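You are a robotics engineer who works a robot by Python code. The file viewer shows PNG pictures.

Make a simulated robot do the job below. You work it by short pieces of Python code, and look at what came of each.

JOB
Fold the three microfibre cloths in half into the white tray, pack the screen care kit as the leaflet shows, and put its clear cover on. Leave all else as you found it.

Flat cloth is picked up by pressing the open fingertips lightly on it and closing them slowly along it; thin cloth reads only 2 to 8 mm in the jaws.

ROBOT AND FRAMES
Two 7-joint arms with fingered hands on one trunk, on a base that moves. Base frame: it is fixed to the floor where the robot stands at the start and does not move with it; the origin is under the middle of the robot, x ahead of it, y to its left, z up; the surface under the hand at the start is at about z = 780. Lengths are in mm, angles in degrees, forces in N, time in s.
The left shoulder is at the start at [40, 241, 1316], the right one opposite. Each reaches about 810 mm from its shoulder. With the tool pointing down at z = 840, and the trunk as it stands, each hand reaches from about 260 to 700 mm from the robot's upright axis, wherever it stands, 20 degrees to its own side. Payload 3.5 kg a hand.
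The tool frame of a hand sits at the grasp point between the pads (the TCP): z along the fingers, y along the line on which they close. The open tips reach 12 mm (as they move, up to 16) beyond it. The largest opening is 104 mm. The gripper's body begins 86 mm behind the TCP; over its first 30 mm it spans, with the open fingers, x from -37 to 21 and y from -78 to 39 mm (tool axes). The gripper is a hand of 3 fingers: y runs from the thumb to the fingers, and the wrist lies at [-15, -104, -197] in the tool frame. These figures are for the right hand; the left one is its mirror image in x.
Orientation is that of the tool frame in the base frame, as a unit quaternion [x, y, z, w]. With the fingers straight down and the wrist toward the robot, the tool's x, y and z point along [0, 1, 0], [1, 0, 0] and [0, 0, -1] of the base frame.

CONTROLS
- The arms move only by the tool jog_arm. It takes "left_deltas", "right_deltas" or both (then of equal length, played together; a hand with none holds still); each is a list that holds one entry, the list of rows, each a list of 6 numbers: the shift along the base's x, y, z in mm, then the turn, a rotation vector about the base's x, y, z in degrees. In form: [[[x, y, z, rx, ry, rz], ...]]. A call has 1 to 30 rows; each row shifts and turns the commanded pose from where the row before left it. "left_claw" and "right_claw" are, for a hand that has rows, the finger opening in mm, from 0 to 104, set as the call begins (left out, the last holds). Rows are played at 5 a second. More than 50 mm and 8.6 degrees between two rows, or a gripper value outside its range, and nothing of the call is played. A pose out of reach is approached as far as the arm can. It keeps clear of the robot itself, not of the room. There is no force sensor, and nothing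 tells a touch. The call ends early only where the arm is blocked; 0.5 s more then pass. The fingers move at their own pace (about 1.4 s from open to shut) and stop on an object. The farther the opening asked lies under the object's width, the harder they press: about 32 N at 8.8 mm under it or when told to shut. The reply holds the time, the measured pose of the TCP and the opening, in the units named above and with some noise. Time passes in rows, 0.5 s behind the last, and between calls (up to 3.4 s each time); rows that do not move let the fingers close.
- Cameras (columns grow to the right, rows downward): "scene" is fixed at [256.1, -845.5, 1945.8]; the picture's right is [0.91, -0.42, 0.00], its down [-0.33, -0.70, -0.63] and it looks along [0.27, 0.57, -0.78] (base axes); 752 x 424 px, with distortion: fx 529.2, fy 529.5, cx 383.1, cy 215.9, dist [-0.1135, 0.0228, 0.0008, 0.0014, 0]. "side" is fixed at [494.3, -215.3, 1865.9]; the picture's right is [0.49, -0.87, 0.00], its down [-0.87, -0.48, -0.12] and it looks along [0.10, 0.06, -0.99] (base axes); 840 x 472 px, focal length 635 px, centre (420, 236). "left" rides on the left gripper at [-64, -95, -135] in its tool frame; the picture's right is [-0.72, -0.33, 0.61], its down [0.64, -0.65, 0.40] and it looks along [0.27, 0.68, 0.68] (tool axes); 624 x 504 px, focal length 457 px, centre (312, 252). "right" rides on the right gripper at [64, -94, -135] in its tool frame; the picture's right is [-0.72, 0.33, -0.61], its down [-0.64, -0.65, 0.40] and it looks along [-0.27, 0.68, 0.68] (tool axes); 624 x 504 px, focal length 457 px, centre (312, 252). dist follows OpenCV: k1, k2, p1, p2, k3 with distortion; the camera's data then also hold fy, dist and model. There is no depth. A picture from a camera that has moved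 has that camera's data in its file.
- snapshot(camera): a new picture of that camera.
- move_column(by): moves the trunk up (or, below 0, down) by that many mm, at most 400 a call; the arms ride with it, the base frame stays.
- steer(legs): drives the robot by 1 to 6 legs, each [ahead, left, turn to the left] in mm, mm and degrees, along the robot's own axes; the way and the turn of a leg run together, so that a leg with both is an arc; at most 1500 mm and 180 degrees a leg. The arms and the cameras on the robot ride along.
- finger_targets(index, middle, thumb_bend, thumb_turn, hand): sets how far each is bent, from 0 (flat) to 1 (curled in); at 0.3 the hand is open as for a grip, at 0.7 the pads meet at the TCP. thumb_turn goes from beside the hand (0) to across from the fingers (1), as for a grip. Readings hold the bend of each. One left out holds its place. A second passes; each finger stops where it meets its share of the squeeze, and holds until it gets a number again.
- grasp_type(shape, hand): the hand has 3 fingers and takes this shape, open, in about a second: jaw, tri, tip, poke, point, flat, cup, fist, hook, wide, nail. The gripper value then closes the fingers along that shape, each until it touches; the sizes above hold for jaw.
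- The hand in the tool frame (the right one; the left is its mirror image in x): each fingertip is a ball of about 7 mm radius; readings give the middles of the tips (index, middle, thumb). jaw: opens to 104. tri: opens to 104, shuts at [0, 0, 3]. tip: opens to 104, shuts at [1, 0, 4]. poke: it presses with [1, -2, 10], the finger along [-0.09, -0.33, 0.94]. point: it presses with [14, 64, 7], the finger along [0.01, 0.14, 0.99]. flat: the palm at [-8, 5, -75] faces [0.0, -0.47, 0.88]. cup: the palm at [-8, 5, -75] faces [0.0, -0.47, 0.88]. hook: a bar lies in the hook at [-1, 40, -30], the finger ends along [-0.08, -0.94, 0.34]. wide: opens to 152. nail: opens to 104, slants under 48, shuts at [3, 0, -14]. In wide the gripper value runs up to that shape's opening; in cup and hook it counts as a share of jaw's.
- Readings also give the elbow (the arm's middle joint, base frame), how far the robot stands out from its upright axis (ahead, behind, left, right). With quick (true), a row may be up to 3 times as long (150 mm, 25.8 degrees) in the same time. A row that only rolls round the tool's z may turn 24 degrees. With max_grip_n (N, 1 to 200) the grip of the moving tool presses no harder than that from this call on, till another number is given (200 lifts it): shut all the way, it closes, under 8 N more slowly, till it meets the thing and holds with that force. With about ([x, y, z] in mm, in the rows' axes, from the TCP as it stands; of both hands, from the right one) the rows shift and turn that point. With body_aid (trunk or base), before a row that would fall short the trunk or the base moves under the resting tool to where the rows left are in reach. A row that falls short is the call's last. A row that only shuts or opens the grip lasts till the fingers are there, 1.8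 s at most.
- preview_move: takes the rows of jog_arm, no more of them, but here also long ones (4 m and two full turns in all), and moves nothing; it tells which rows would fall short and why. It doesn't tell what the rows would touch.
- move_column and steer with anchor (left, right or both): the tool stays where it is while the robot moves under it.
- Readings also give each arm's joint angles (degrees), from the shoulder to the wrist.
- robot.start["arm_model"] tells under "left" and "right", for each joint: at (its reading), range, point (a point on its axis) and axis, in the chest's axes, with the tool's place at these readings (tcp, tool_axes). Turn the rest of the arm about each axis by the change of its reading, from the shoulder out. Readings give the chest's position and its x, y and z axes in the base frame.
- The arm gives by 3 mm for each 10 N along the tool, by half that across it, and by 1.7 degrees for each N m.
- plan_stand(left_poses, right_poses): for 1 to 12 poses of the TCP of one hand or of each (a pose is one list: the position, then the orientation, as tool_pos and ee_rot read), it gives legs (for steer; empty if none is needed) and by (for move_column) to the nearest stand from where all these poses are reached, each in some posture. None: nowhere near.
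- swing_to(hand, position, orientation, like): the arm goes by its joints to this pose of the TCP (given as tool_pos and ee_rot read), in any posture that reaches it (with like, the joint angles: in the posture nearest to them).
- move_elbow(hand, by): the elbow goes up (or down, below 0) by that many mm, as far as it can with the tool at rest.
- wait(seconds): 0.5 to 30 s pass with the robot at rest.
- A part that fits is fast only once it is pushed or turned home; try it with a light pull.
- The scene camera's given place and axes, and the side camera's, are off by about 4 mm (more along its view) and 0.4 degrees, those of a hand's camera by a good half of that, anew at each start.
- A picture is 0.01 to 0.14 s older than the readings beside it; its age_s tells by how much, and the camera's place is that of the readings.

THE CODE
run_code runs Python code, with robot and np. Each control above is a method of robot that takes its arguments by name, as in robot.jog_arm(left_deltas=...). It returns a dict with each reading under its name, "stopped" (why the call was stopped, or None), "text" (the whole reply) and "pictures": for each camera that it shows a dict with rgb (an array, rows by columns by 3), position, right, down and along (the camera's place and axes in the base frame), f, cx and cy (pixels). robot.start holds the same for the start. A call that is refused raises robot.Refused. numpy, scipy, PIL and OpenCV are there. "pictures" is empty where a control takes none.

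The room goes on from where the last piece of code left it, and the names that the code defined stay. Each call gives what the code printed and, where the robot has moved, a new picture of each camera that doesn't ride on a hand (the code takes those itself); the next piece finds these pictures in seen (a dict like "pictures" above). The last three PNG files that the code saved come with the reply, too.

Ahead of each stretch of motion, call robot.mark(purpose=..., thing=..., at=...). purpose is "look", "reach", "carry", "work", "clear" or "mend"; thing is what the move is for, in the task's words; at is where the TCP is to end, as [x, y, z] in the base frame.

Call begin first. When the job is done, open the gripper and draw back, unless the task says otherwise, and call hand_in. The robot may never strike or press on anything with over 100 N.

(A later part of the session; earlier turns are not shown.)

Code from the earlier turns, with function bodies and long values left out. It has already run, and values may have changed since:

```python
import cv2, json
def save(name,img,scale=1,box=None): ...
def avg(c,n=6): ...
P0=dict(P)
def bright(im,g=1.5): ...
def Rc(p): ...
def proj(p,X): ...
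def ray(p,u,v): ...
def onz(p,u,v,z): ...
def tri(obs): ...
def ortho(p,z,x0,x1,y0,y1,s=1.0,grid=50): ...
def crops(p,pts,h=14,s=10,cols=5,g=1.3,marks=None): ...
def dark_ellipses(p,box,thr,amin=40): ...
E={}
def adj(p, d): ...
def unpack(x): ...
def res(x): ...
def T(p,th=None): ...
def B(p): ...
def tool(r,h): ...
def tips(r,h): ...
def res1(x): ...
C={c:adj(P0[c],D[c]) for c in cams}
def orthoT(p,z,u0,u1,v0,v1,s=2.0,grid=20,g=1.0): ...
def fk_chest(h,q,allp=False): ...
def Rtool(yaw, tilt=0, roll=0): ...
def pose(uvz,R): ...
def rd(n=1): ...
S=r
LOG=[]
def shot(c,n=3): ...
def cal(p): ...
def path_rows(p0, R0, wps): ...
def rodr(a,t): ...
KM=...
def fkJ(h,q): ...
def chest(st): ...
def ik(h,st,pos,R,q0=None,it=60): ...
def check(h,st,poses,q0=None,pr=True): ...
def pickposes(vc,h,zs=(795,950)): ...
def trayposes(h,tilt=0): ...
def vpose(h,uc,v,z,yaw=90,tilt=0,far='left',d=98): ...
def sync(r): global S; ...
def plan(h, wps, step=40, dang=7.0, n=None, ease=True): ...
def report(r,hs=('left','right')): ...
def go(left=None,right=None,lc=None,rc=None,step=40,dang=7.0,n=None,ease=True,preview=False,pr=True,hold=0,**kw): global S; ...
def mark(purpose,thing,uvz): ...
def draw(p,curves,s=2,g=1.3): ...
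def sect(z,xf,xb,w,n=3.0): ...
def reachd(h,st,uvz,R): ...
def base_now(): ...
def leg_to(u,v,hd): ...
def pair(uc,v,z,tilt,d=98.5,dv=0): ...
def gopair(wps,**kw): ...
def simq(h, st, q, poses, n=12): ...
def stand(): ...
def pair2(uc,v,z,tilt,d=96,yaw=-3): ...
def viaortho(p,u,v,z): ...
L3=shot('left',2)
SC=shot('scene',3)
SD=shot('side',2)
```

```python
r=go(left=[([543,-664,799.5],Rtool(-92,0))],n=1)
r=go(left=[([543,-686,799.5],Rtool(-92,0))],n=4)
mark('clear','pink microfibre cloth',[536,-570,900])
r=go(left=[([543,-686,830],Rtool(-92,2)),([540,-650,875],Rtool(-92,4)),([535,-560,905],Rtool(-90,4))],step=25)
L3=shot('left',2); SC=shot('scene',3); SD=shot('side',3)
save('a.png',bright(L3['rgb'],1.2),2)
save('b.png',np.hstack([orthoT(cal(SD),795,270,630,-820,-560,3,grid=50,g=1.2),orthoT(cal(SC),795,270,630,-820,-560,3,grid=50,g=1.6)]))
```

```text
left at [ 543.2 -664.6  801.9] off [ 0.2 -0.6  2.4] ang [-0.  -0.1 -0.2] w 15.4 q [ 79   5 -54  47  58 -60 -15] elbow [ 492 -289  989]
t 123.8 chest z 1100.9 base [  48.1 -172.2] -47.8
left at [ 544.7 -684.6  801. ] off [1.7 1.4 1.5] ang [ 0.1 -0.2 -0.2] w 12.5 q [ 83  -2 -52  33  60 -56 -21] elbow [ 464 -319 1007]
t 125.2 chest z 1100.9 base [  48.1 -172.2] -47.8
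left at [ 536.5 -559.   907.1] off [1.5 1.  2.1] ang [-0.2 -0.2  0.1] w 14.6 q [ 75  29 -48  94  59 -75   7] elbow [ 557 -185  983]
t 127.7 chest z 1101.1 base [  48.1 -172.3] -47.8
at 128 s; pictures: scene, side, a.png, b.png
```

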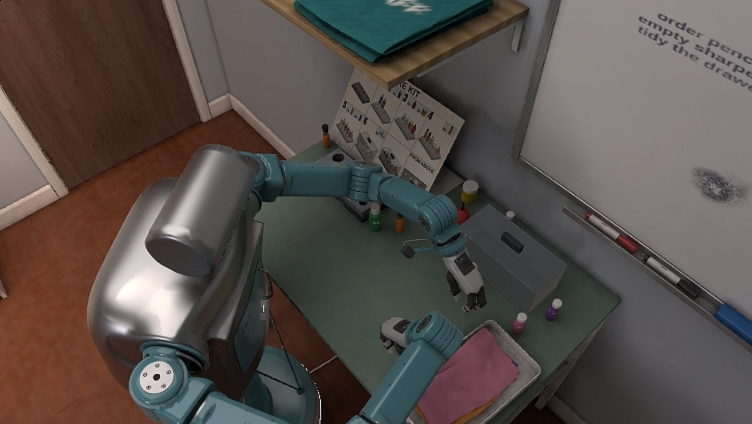

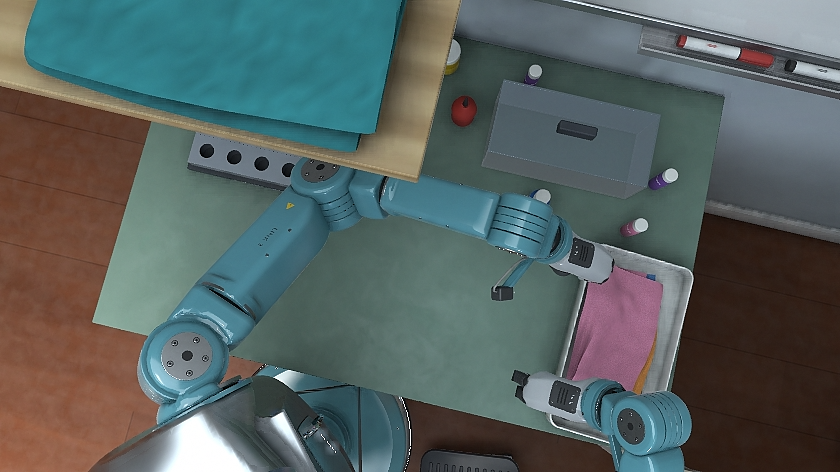

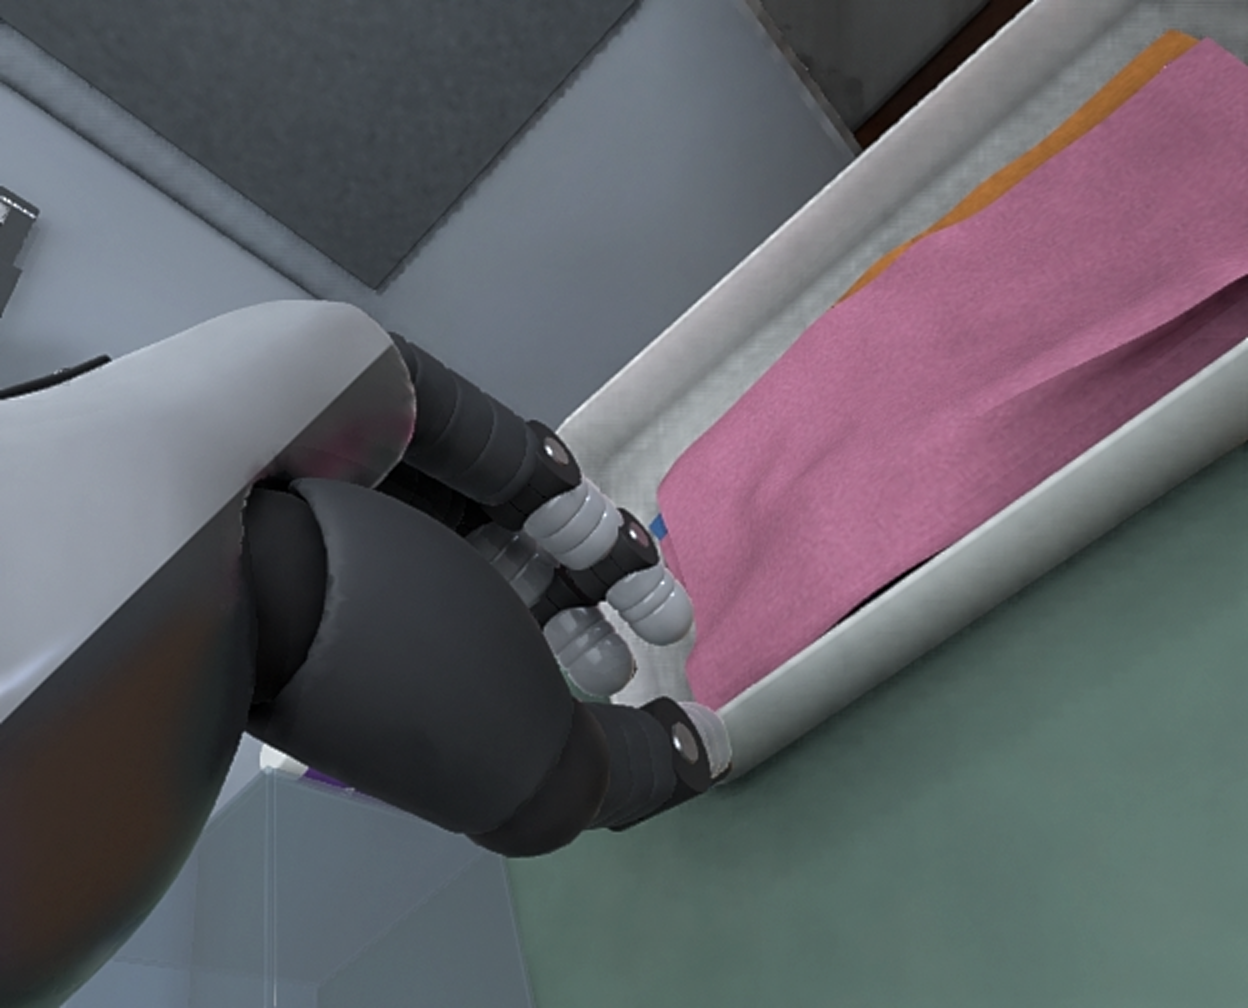

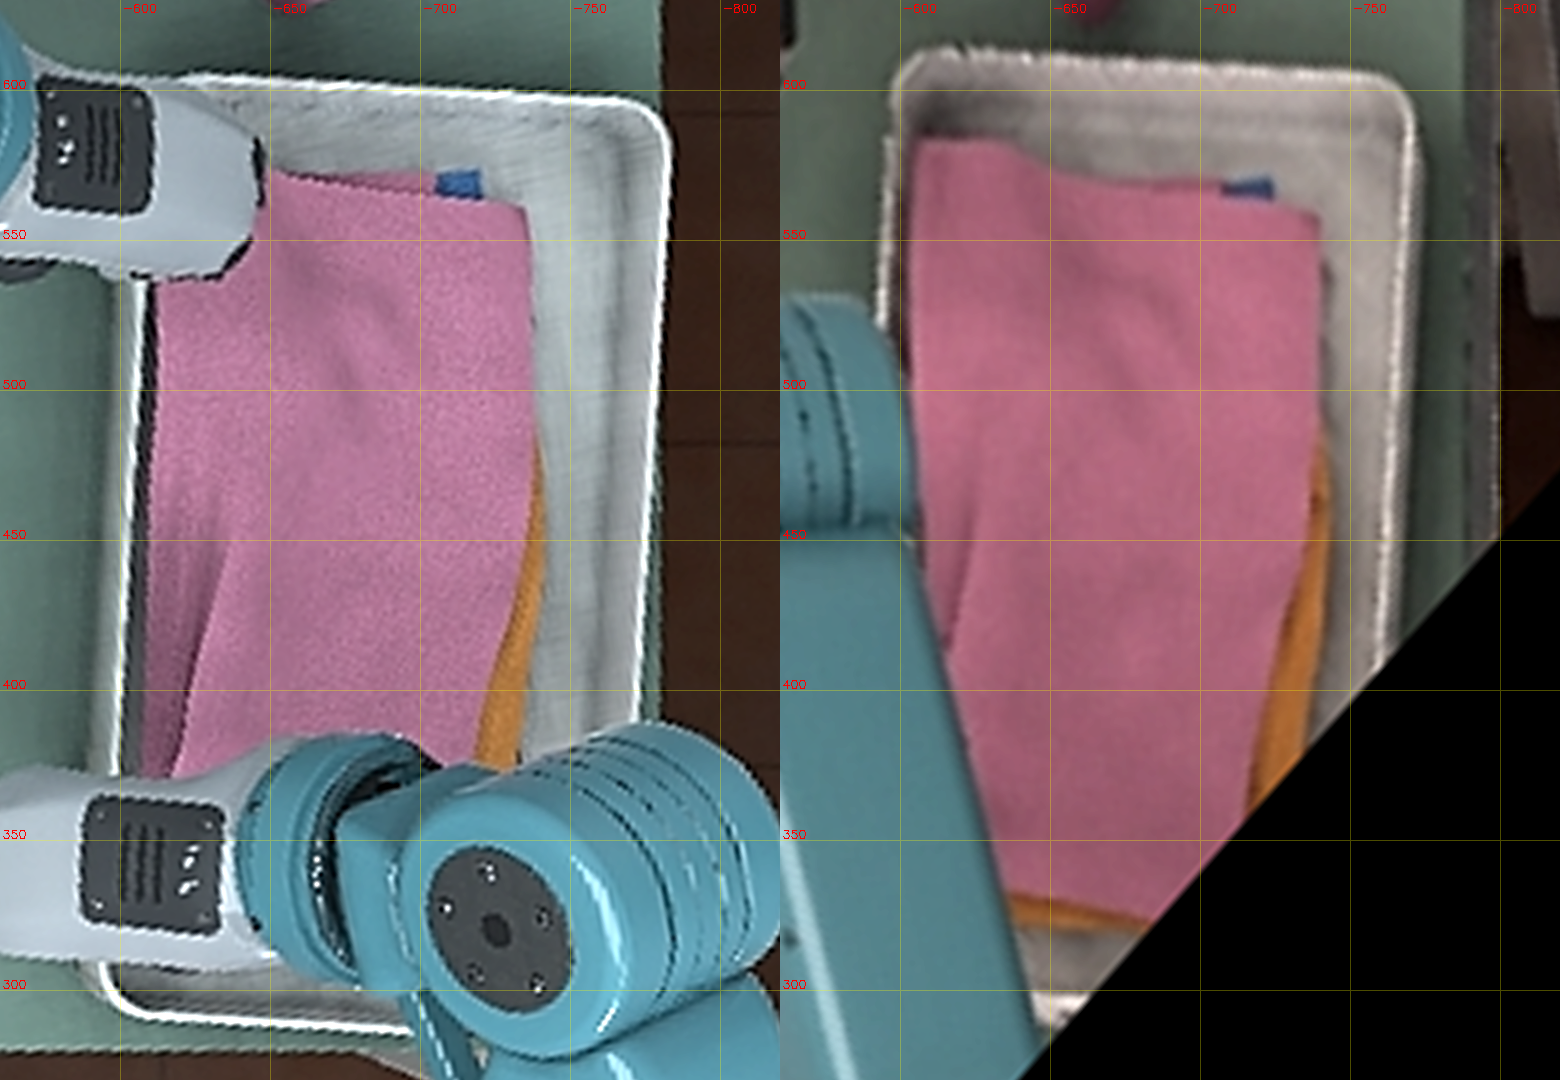

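```python
for c in ['left','side']:
    for e in E[c]:
        W=np.array([T(onz(C[c],u,v,815.8)) for u,v in e['pts'][::3]])[:,:2]
        A=np.c_[2*W,np.ones(len(W))]; s_=np.linalg.lstsq(A,(W**2).sum(1),rcond=None)[0]
        print(c,np.round(s_[:2],1),'dia %.1f'%(2*np.sqrt(s_[2]+s_[0]**2+s_[1]**2)))
for nm,o in [('marker tray L front',[(C['side'],639,50),(C['scene'],563,208)]),('tray L back',[(C['side'],643,27),(C['scene'],573,201)]),
  ('red marker end',[(C['side'],681,41),(C['scene'],588,216)]),('handle TL',[(C['side'],559,124),(C['scene'],504,235),(C['right'],357,58)]),('handle TR',[(C['side'],596,132),(C['scene'],521,248),(C['right'],391,87)])]:
    Xh,e=tri(o); print(nm,T(Xh),e)
def onplane(p,u,v,axis,val):
    o=T(p['position']); d=T(ray(p,u,v)); return o+d*(val-o[axis])/d[axis]
print('leaflet TR',onplane(C['scene'],465,120.3,1,-237.3),'base back',T(onz(C['scene'],464,180.5,782)),'leaflet BL',T(onz(C['scene'],330.5,138.5,783)))
print('board corner',onplane(C['scene'],512,157,0,900),onplane(C['scene'],512,157,0,915))
print('brush2 base',T(onz(C['scene'],327,146.5,780)),'top',T(onz(C['scene'],324.7,125.8,870)))
print(len(LOG),[ (i,p['cam'],np.round(T(p['position'])).tolist()) for i,p in enumerate(LOG) if p['cam'] in('left','right')][:20])
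save('a.png',np.hstack([bright(P0['left']['rgb'],1.4)[0:220,360:560]]),6)
save('b.png',np.hstack([bright(P0['right']['rgb'],1.4)[0:210,20:400]]),4)
```

```text
left [603.   65.7] dia 24.2
left [603.1  18. ] dia 24.1
left [657.5  59.6] dia 36.0
left [603.1 -29.8] dia 24.2
left [657.7   3.9] dia 36.2
left [603.1 -77.6] dia 24.2
left [657.7 -55.7] dia 46.1
left [ 603.2 -125.4] dia 24.2
left [ 657.8 -117.5] dia 42.1
side [ 602.8 -125.6] dia 24.1
side [602.9 -77.8] dia 24.0
side [602.8 -30. ] dia 24.0
side [602.9  17.9] dia 24.0
side [602.9  65.6] dia 24.0
marker tray L front [ 858.1 -568.4  991.7] [array([ 0.3, -0.3]), array([-0.2,  0.1])]
tray L back [ 897.2 -569.4  987.4] [array([ 0.9, -0.9]), array([-0.6,  0.3])]
red marker end [ 883.5 -623.7  993.5] [array([-0.3,  0.3]), array([ 0.2, -0.1])]
handle TL [ 753.6 -493.7  904.9] [array([1.3, 0.5]), array([-0.1, -0.9]), array([-1.2,  0.8])]
handle TR [ 753.9 -549.4  905.6] [array([-0.6,  0.3]), array([ 0.4, -0.3]), array([0.2, 0.5])]
leaflet TR [ 860.7 -237.3 1042.5] base back [ 902.8 -236.3  782. ] leaflet BL [711.2 170.1 783. ]
board corner [ 900.  -375.6  988.3] [ 915.  -366.9  972.1]
brush2 base [682.1 150.5 780. ] top [680.1 147.9 870. ]
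117 [(0, 'left', [338.0, -55.0, 1050.0]), (1, 'right', [272.0, -320.0, 989.0]), (2, 'left', [461.0, 136.0, 946.0]), (3, 'right', [263.0, -49.0, 947.0]), (6, 'left', [458.0, 134.0, 929.0]), (7, 'right', [262.0, -48.0, 929.0]), (8, 'left', [458.0, 141.0, 924.0]), (9, 'right', [262.0, -49.0, 929.0]), (10, 'left', [457.0, 141.0, 924.0]), (11, 'right', [262.0, -49.0, 929.0]), (13, 'left', [457.0, 141.0, 945.0]), (14, 'right', [264.0, -49.0, 949.0]), (17, 'left', [459.0, 127.0, 927.0]), (18, 'right', [262.0, -42.0, 926.0]), (20, 'left', [459.0, 129.0, 928.0]), (21, 'right', [262.0, -41.0, 927.0]), (22, 'left', [458.0, 128.0, 928.0]), (23, 'right', [263.0, -41.0, 927.0]), (25, 'left', [458.0, 128.0, 928.0]), (26, 'right', [263.0, -41.0, 927.0])]
at 128 s; pictures: a.png, b.png
```

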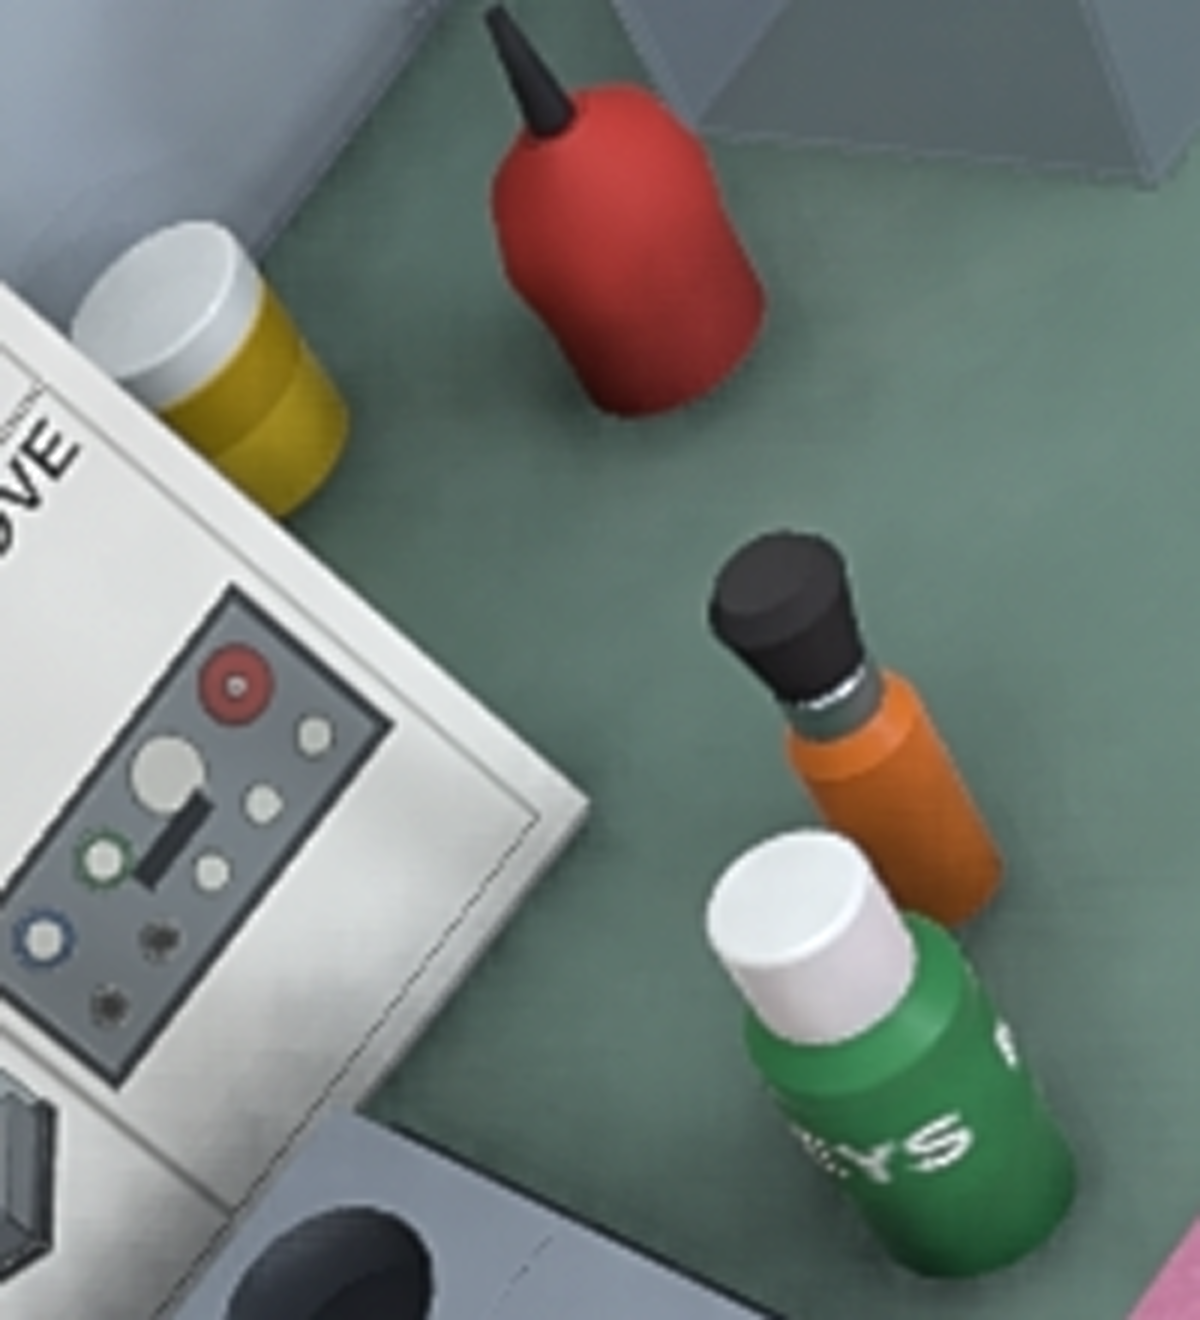

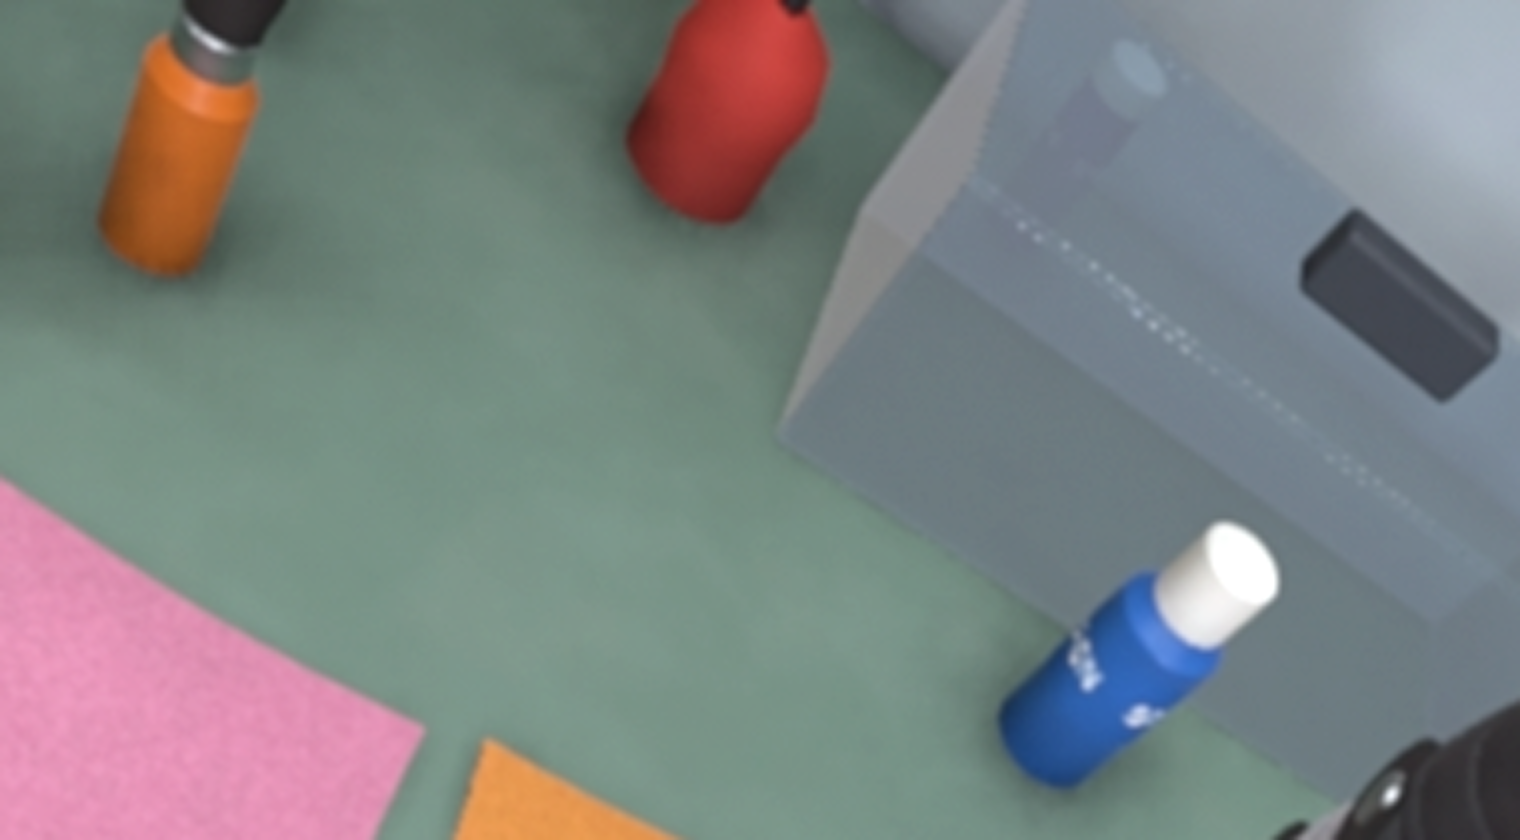

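```python
from scipy.ndimage import map_coordinates, gaussian_filter
PROF=dict(
 bottle=[(16,0),(17,1),(17,63),(11,70),(11,92)],
 tube=[(10,0),(11,1),(11,76)],
 brush=[(10,0),(11,1),(11,50),(8,54),(8,63),(11,85),(9,90)],
 jar=[(21,0),(22,1),(22,58)],
 blower=[(19,0),(20,1),(20,28),(22,44),(18,58),(8,66),(4.5,67),(2,95)])
def circ(base,ax,r,h,n=48):
    ax=np.array(ax,float); ax/=np.linalg.norm(ax); e1=np.cross(ax,[0,1,0]); e1/=np.linalg.norm(e1); e2=np.cross(ax,e1)
    t=np.linspace(0,2*np.pi,n+1)[:,None]
    return np.array(base)+ax*h+r*(np.cos(t)*e1+np.sin(t)*e2)
def overlay(p,base,prof,ax=(0,0,1),size=420,extra=[],g=1.4,pad=12):
    cur=[B(circ(base,ax,r,h)) for r,h in prof]+[B(e) for e in extra]
    uv=proj(p,np.vstack(cur)); c=(uv.min(0)+uv.max(0))/2; hw=(uv.max(0)-uv.min(0)).max()/2+pad; s=size/(2*hw)
    M=np.array([[s,0,size/2-s*c[0]],[0,s,size/2-s*c[1]]])
    im=cv2.warpAffine(bright(p['rgb'],g),M,(size,size),flags=cv2.INTER_CUBIC); ov=im.copy()
    for k,cv in enumerate(cur):
        cv2.polylines(ov,[np.round(((proj(p,cv)-c)*s+size/2)*16).astype(np.int32)],False,(255,255,0) if k<len(prof) else (0,255,255),1,cv2.LINE_AA,4)
    return cv2.addWeighted(im,0.4,ov,0.6,0)
POS=dict(green=[588.4,-196,780.5],blue=[644.1,-495.1,780.5],br1=[631.8,-246.4,780.5],br2=[681,149,780.5],jar=[859.9,-292,780.5],blower=[773.2,-341.2,780.5],pink=[638.5,-660.8,780.5],pur1=[730.2,-693.1,780.5],pur2=[851.1,-441.7,780.5])
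KIND=dict(green='bottle',blue='bottle',br1='brush',br2='brush',jar='jar',blower='blower',pink='tube',pur1='tube',pur2='tube')
def row(p,ns,size=520): return np.hstack([overlay(p,POS[n],PROF[KIND[n]],size=size) for n in ns])
save('a.png',np.vstack([row(C['left'],['green','br1','jar']),np.hstack([row(C['left'],['blower']),row(C['right'],['blower','blue'])])]))
save('b.png',np.hstack([row(cal(L3),['pur1']),row(cal(LOG[0]),['green']),row(cal(LOG[1]),['blue'])]))
print([ (i,np.round(T(p['position'])).tolist()) for i,p in enumerate(LOG) if p['cam']=='left'][12:])
```

```text
[(32, [459.0, 128.0, 974.0]), (34, [460.0, 108.0, 1120.0]), (37, [482.0, -523.0, 997.0]), (39, [478.0, -542.0, 916.0]), (42, [480.0, -476.0, 1005.0]), (46, [460.0, -386.0, 926.0]), (49, [458.0, -387.0, 928.0]), (52, [458.0, -385.0, 927.0]), (55, [459.0, -384.0, 953.0]), (58, [457.0, -390.0, 949.0]), (60, [447.0, -375.0, 946.0]), (62, [439.0, -381.0, 926.0]), (64, [437.0, -379.0, 928.0]), (66, [482.0, -598.0, 982.0]), (69, [480.0, -541.0, 925.0]), (72, [478.0, -460.0, 1025.0]), (76, [450.0, -124.0, 925.0]), (80, [450.0, -125.0, 924.0]), (83, [449.0, -126.0, 927.0]), (85, [462.0, -290.0, 1054.0]), (88, [476.0, -526.0, 933.0]), (91, [477.0, -602.0, 1020.0]), (94, [475.0, -524.0, 935.0]), (97, [478.0, -454.0, 1019.0]), (100, [476.0, -544.0, 953.0]), (102, [482.0, -524.0, 961.0]), (105, [476.0, -589.0, 972.0]), (108, [481.0, -580.0, 941.0]), (111, [481.0, -566.0, 938.0]), (114, [471.0, -456.0, 1036.0])]
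at 128 s; pictures: a.png, b.png
```

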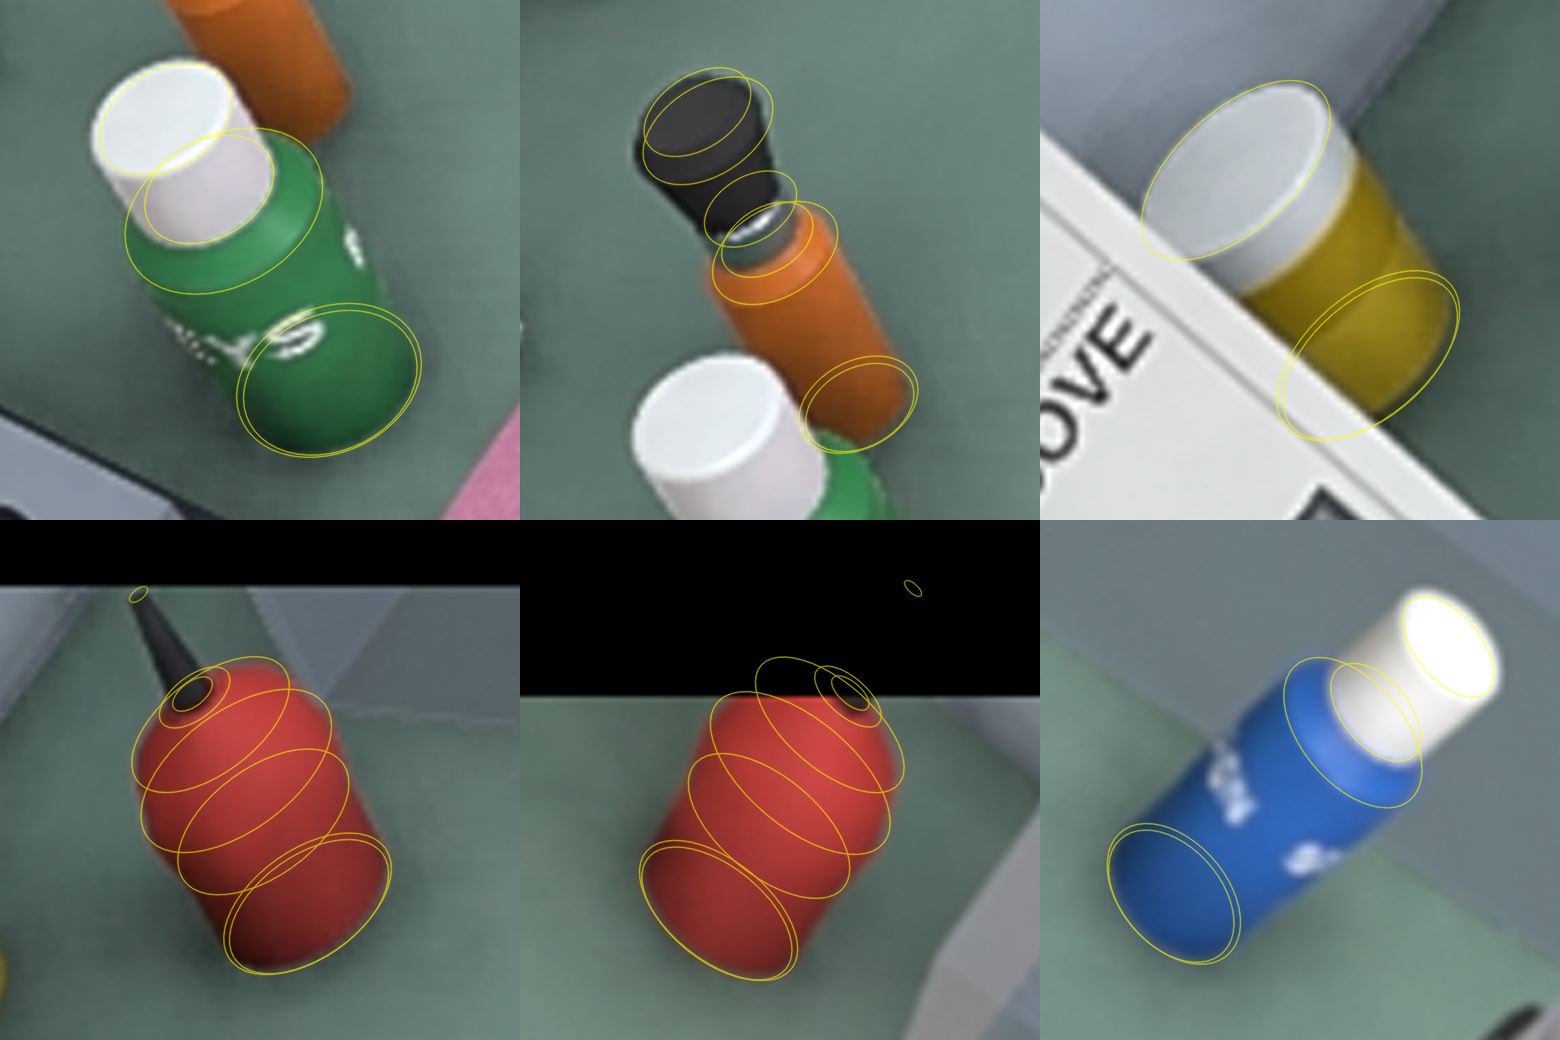

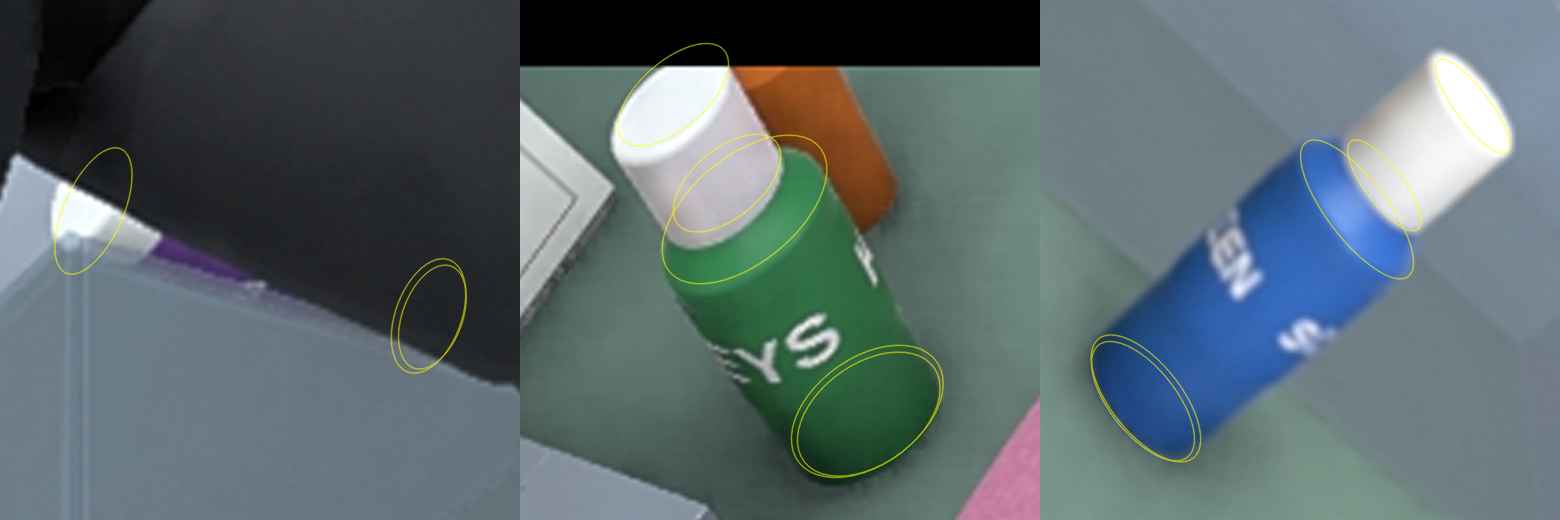

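```python
HOLE=dict(f1=(602.9,65.6,12),f2=(602.9,17.9,12),f3=(602.9,-29.9,12),f4=(602.9,-77.7,12),f5=(602.9,-125.5,12),k1=(657.5,59.6,18),k2=(657.5,3.9,18),k3=(657.5,-55.7,23),k4=(657.5,-117.5,21))
ims=[]
for k in('k3','k4'):
    u,v,r_=HOLE[k]; ims.append(overlay(C['left'],[u,v,815.8],[(r_,0),(r_,-20),(r_,-25),(r_,-30)],size=600,g=3.0))
save('a.png',np.hstack(ims))
TASK=[('blue',864,-35,'k1',30),('green',864,20,'k2',20),('blower',827,0,'k4',10),('jar',832,45,'k3',10),('br1',861,20,'f2',30),('br2',861,55,'f1',50),('pur2',852,-50,'f3',25),('pur1',852,-10,'f4',15),('pink',852,-35,'f5',10)]
def allposes():
    out=[]
    for n,z,y0,hk,y1 in TASK:
        out+=[(n,[*POS[n][:2],z],Rtool(y0)),(n+'^',[*POS[n][:2],z+(125 if n=='pur2' else 70)],Rtool(y0)),(hk+'^',[*HOLE[hk][:2],z+70],Rtool(y1)),(hk,[*HOLE[hk][:2],z+10],Rtool(y1))]
    out+=[('cover',[753,-521,900],Rtool(0)),('cover^',[753,-521,1020],Rtool(0)),('on^',[630,-30,1020],Rtool(0)),('on',[630,-30,908],Rtool(0))]
    return out
for st in [(48,-172,28,-217),(48,-172,35,-217),(48,-130,30,-217),(55,-130,30,-180)]:
    print(st,{n:int(reachd('right',st,p,R)) for n,p,R in allposes()})
```

```text
(48, -172, 28, -217) {'blue': 318, 'blue^': 316, 'k1^': 462, 'k1': 463, 'green': 263, 'green^': 261, 'k2^': 428, 'k2': 428, 'blower': 423, 'blower^': 416, 'k4^': 358, 'k4': 364, 'jar': 553, 'jar^': 548, 'k3^': 394, 'k3': 399, 'br1': 292, 'br1^': 290, 'f2^': 394, 'f2': 395, 'br2': 547, 'br2^': 546, 'f1^': 430, 'f1': 430, 'pur2': 526, 'pur2^': 528, 'f3^': 362, 'f3': 364, 'pur1': 511, 'pur1^': 508, 'f4^': 335, 'f4': 337, 'pink': 399, 'pink^': 396, 'f5^': 308, 'f5': 311, 'cover': 441, 'cover^': 455, 'on^': 418, 'on': 402}
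(48, -172, 35, -217) {'blue': 309, 'blue^': 307, 'k1^': 431, 'k1': 431, 'green': 237, 'green^': 235, 'k2^': 397, 'k2': 397, 'blower': 406, 'blower^': 398, 'k4^': 329, 'k4': 336, 'jar': 537, 'jar^': 532, 'k3^': 363, 'k3': 369, 'br1': 271, 'br1^': 269, 'f2^': 363, 'f2': 364, 'br2': 516, 'br2^': 515, 'f1^': 398, 'f1': 399, 'pur2': 509, 'pur2^': 511, 'f3^': 331, 'f3': 333, 'pur1': 515, 'pur1^': 512, 'f4^': 304, 'f4': 307, 'pink': 403, 'pink^': 400, 'f5^': 278, 'f5': 281, 'cover': 436, 'cover^': 450, 'on^': 388, 'on': 371}
(48, -130, 30, -217) {'blue': 331, 'blue^': 330, 'k1^': 424, 'k1': 425, 'green': 244, 'green^': 242, 'k2^': 391, 'k2': 392, 'blower': 422, 'blower^': 415, 'k4^': 330, 'k4': 337, 'jar': 553, 'jar^': 548, 'k3^': 360, 'k3': 366, 'br1': 284, 'br1^': 281, 'f2^': 356, 'f2': 357, 'br2': 510, 'br2^': 508, 'f1^': 392, 'f1': 392, 'pur2': 525, 'pur2^': 527, 'f3^': 326, 'f3': 328, 'pur1': 541, 'pur1^': 539, 'f4^': 300, 'f4': 303, 'pink': 429, 'pink^': 426, 'f5^': 277, 'f5': 281, 'cover': 459, 'cover^': 473, 'on^': 381, 'on': 363}
(55, -130, 30, -180) {'blue': 337, 'blue^': 327, 'k1^': 427, 'k1': 432, 'green': 255, 'green^': 242, 'k2^': 394, 'k2': 400, 'blower': 431, 'blower^': 417, 'k4^': 335, 'k4': 348, 'jar': 559, 'jar^': 550, 'k3^': 365, 'k3': 377, 'br1': 293, 'br1^': 281, 'f2^': 359, 'f2': 366, 'br2': 518, 'br2^': 511, 'f1^': 394, 'f1': 401, 'pur2': 530, 'pur2^': 523, 'f3^': 329, 'f3': 338, 'pur1': 544, 'pur1^': 536, 'f4^': 304, 'f4': 314, 'pink': 433, 'pink^': 424, 'f5^': 280, 'f5': 291, 'cover': 460, 'cover^': 464, 'on^': 374, 'on': 368}
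at 128 s; pictures: a.png
```

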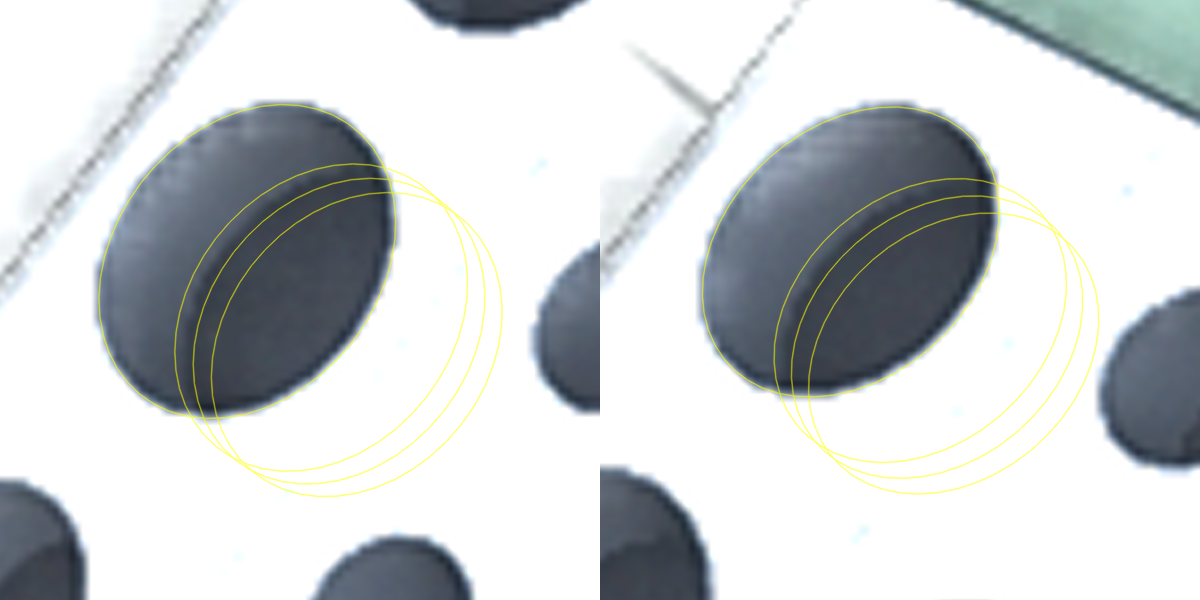

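```python
print(TASK)
print(POS); print(HOLE)
a=shot('scene',3); b=shot('side',3)
save('scene.png',a['rgb'],2); save('side.png',b['rgb'],2)
```

```text
[('blue', 864, -35, 'k1', 30), ('green', 864, 20, 'k2', 20), ('blower', 827, 0, 'k4', 10), ('jar', 832, 45, 'k3', 10), ('br1', 861, 20, 'f2', 30), ('br2', 861, 55, 'f1', 50), ('pur2', 852, -50, 'f3', 25), ('pur1', 852, -10, 'f4', 15), ('pink', 852, -35, 'f5', 10)]
{'green': [588.4, -196, 780.5], 'blue': [644.1, -495.1, 780.5], 'br1': [631.8, -246.4, 780.5], 'br2': [681, 149, 780.5], 'jar': [859.9, -292, 780.5], 'blower': [773.2, -341.2, 780.5], 'pink': [638.5, -660.8, 780.5], 'pur1': [730.2, -693.1, 780.5], 'pur2': [851.1, -441.7, 780.5]}
{'f1': (602.9, 65.6, 12), 'f2': (602.9, 17.9, 12), 'f3': (602.9, -29.9, 12), 'f4': (602.9, -77.7, 12), 'f5': (602.9, -125.5, 12), 'k1': (657.5, 59.6, 18), 'k2': (657.5, 3.9, 18), 'k3': (657.5, -55.7, 23), 'k4': (657.5, -117.5, 21)}
at 128 s; pictures: scene.png, side.png
```

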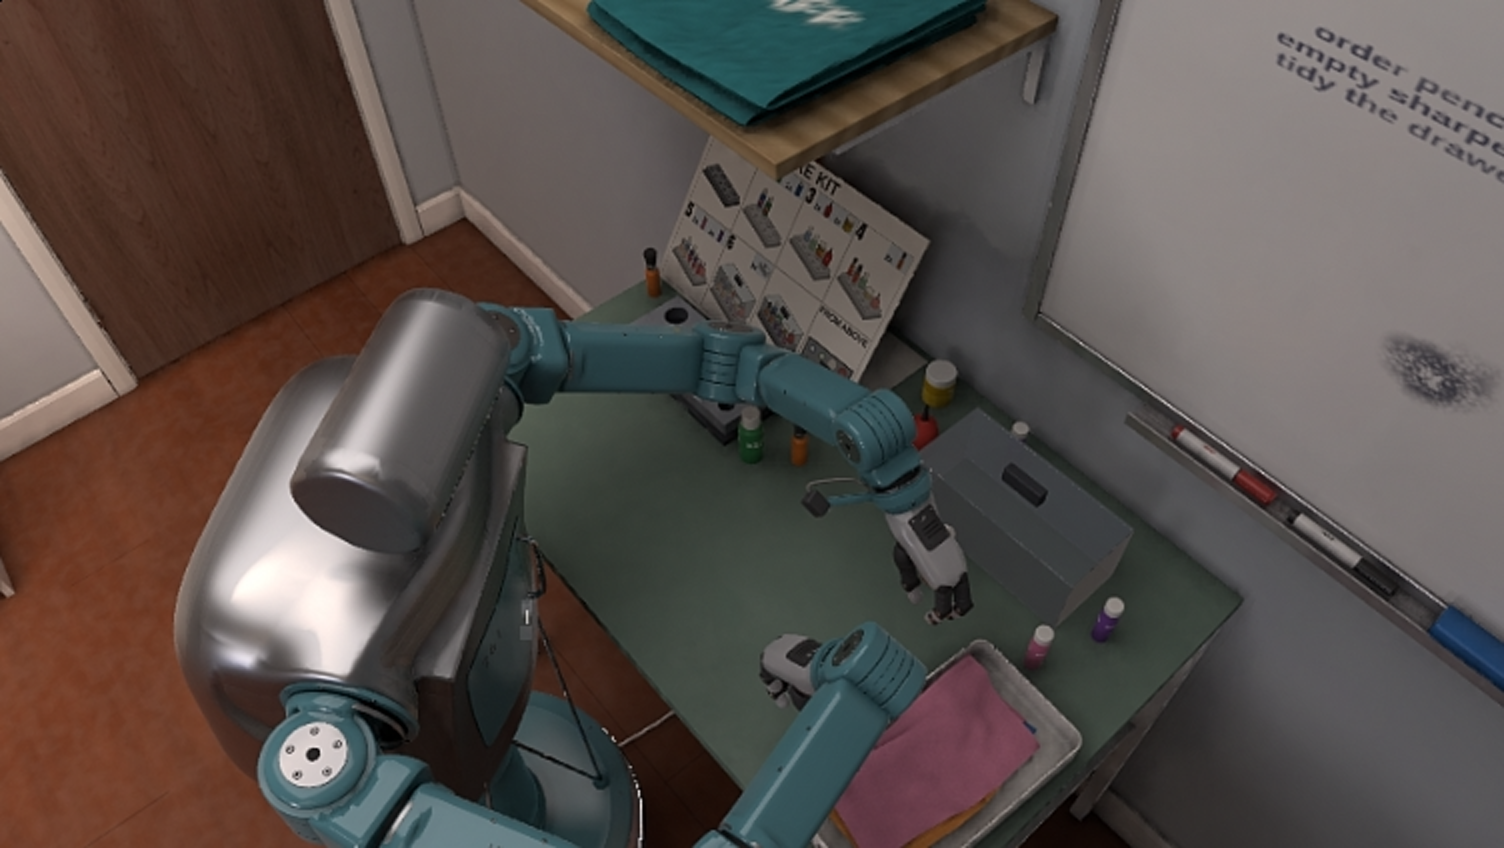

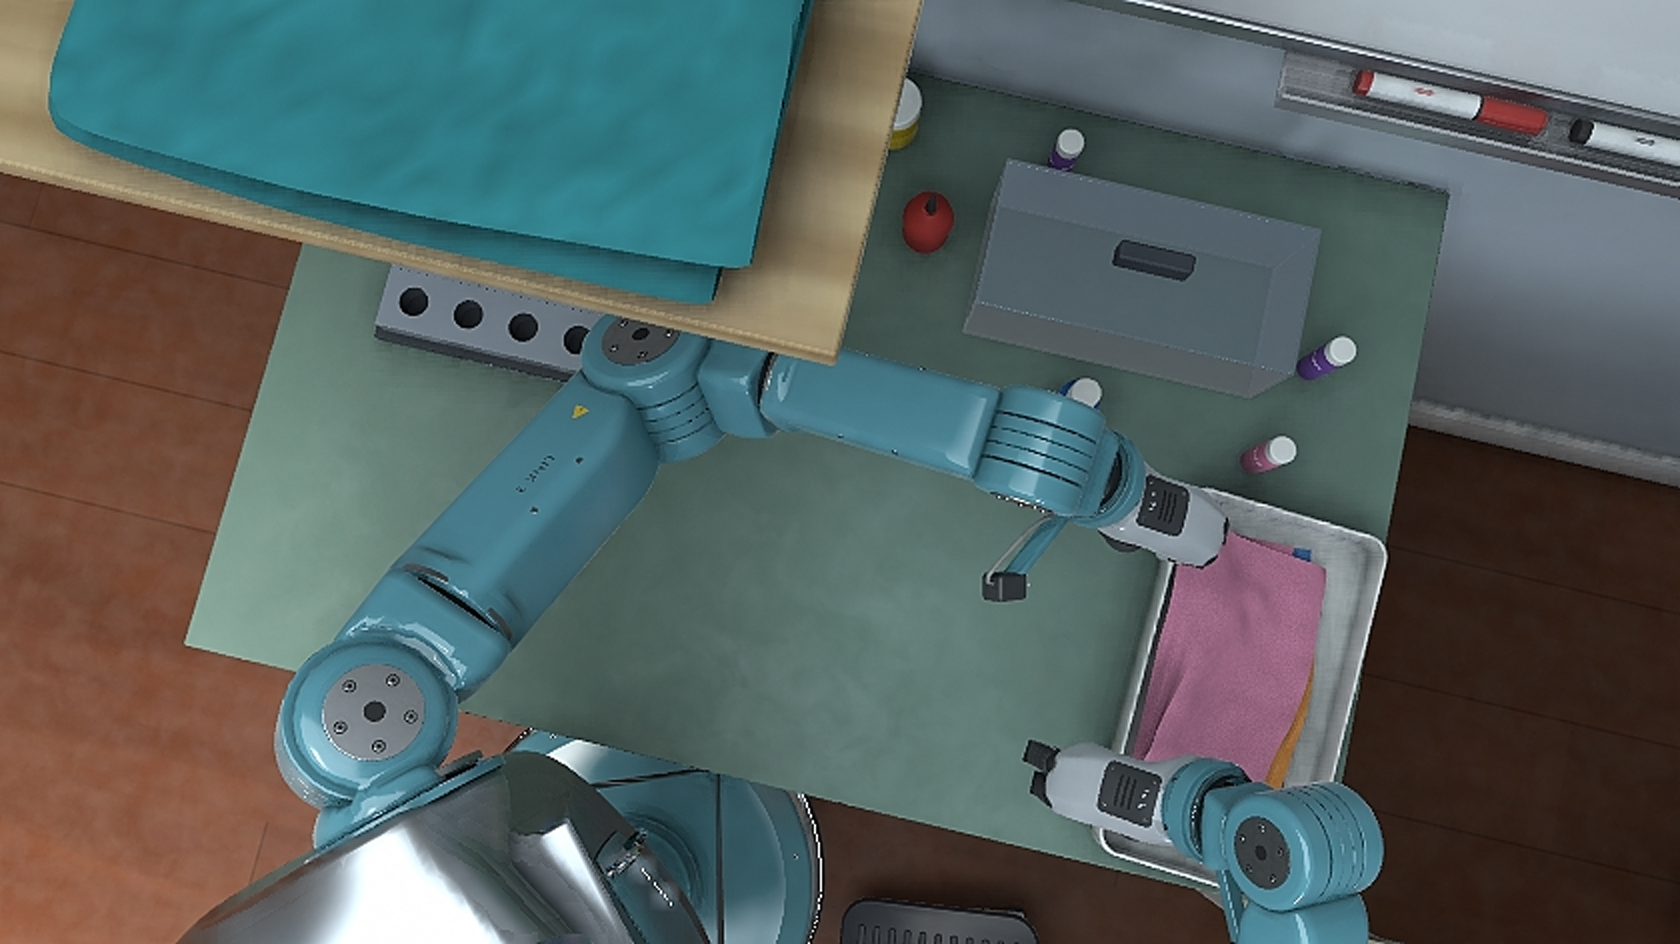

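```python
print(PROF); print(KIND)
print({k:v for k,v in S.items() if k not in('text','pictures')})
report(S)
```

```text
{'bottle': [(16, 0), (17, 1), (17, 63), (11, 70), (11, 92)], 'tube': [(10, 0), (11, 1), (11, 76)], 'brush': [(10, 0), (11, 1), (11, 50), (8, 54), (8, 63), (11, 85), (9, 90)], 'jar': [(21, 0), (22, 1), (22, 58)], 'blower': [(19, 0), (20, 1), (20, 28), (22, 44), (18, 58), (8, 66), (4.5, 67), (2, 95)]}
{'green': 'bottle', 'blue': 'bottle', 'br1': 'brush', 'br2': 'brush', 'jar': 'jar', 'blower': 'blower', 'pink': 'tube', 'pur1': 'tube', 'pur2': 'tube'}
{'stopped': None, 'clock': 127.7, 'left_tool_pos': [669.8, -389.5, 907.1], 'left_ee_rot': [0.989, 0.14, 0.007, 0.036], 'left_width': 14.6, 'left_shape': 'jaw', 'left_bend': [0.64, 0.65, 0.64, 1.0], 'left_fingertips': [[-6.9, 13.1, 3.8], [11.0, 14.0, 4.3], [0.2, -14.9, 2.4]], 'left_joint angles': [74.6, 28.9, -48.4, 94.0, 59.0, -75.2, 6.9], 'left_elbow': [586.7, -24.0, 983.0], 'right_tool_pos': [485.1, -438.6, 895.5], 'right_ee_rot': [-0.105, 0.993, -0.052, 0.005], 'right_width': 22.0, 'right_shape': 'jaw', 'right_bend': [0.62, 0.61, 0.62, 1.0], 'right_fingertips': [[5.8, 18.3, 4.1], [-10.7, 18.3, 4.1], [-0.5, -18.9, 2.8]], 'right_joint angles': [96.5, 19.9, -79.4, 81.8, 112.2, -87.7, -71.6], 'right_elbow': [262.1, -625.5, 1070.5], "left joints allow a turn about the tool's z of": [80.0, -150.0], 'trunk travel left (down, up)': [-197.0, 557.0], 'robot x, y, heading': [93.7, -152.4, -31.8], 'stands out': [665.0, 240.0, 444.0, 385.0], 'chest position': [164.8, -192.2, 1101.1], 'chest axes': [[0.8292, -0.5118, -0.2248], [0.5252, 0.851, 0.0], [0.1913, -0.118, 0.9744]]}
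left at [ 536.5 -559.   907.1] off [1.5 1.  2.1] ang [-0.2 -0.2  0.1] w 14.6 q [ 75  29 -48  94  59 -75   7] elbow [ 557 -185  983]
right at [ 345.4 -555.3  895.5] off [-0.8 -1.1  0.5] ang [ 0.   0.1 -0.4] w 22.0 q [ 96  20 -79  82 112 -88 -72] elbow [  80 -674 1070]
t 127.7 chest z 1101.1 base [  48.1 -172.3] -47.8
at 128 s; pictures: none, as the robot has not moved
```

```python
l=shot('left',1); r_=shot('right',1)
save('lr.png',np.hstack([bright(l['rgb'],1.3),bright(r_['rgb'],1.3)]),1.3)
def simcam(h,uvz,R):
    s=-1 if h=='left' else 1
    p=dict(f=457.,cx=312.,cy=252.)
    p['position']=B(uvz)+R.apply([64*s,-94.5,-135]); p['right']=R.apply([-0.72,0.33*s,-0.61*s]); p['down']=R.apply([-0.64*s,-0.65,0.40]); p['along']=R.apply([-0.27*s,0.68,0.68]); return p
st=(48,-172,30,-217)
H=np.array([[*HOLE[k][:2],816] for k in HOLE])
for uvz,yaw,tilt in [((470,200,930),-50,0),((470,200,930),-50,15),((480,190,900),-55,15),((480,220,900),-60,20),((450,170,900),-45,15),((500,230,900),-65,10)]:
    R=Rtool(yaw,tilt); p=simcam('left',uvz,R); uv=proj(p,B(H))
    q,el,wr,e=simq('left',st,S['left_joint angles'],[(uvz,R)])[0]
    print(uvz,yaw,tilt,'cam',np.round(T(p['position'])),'uv',np.round(uv.min(0)),np.round(uv.max(0)),'q',np.round(q),'el',np.round(el),'e %.1f'%e, 'd %.0f'%reachd('left',st,uvz,R))
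print(KM['left']['rng'],KM['right']['rng'])
```

```text
(470, 200, 930) -50 0 cam [ 360.  231. 1065.] uv [270.  41.] [354. 214.] q [ 78.  30. -47.  88.  86. -87. -31.] el [ 165.  325. 1006.] e 0.0 d 455
(470, 200, 930) -50 15 cam [ 340.  256. 1036.] uv [319. 111.] [413. 264.] q [ 69.  34. -39.  91.  94. -77. -38.] el [130. 332. 976.] e 0.0 d 447
(480, 190, 900) -55 15 cam [ 355.  257. 1006.] uv [287. 111.] [377. 270.] q [ 68.  31. -41.  85.  95. -78. -46.] el [143. 320. 967.] e 0.0 d 466
(480, 220, 900) -60 20 cam [357. 305. 995.] uv [298. 134.] [379. 277.] q [ 69.  30. -38.  74. 102. -83. -60.] el [147. 319. 970.] e 0.0 d 499
(450, 170, 900) -45 15 cam [ 315.  214. 1006.] uv [286.  99.] [397. 260.] q [ 62.  38. -41. 104.  87. -69. -28.] el [ 99. 334. 955.] e 0.0 d 402
(500, 230, 900) -65 10 cam [ 393.  309. 1017.] uv [269.  95.] [332. 247.] q [ 79.  23. -44.  62.  96. -90. -64.] el [ 191.  305. 1005.] e 0.0 d 529
[[ -66.  170.]
 [ -23.  147.]
 [-147.  147.]
 [   2.  144.]
 [-164.  164.]
 [-115.  115.]
 [-172.  172.]] [[ -66.  170.]
 [ -23.  147.]
 [-147.  147.]
 [   2.  144.]
 [-164.  164.]
 [-115.  115.]
 [-172.  172.]]
at 128 s; pictures: lr.png
```

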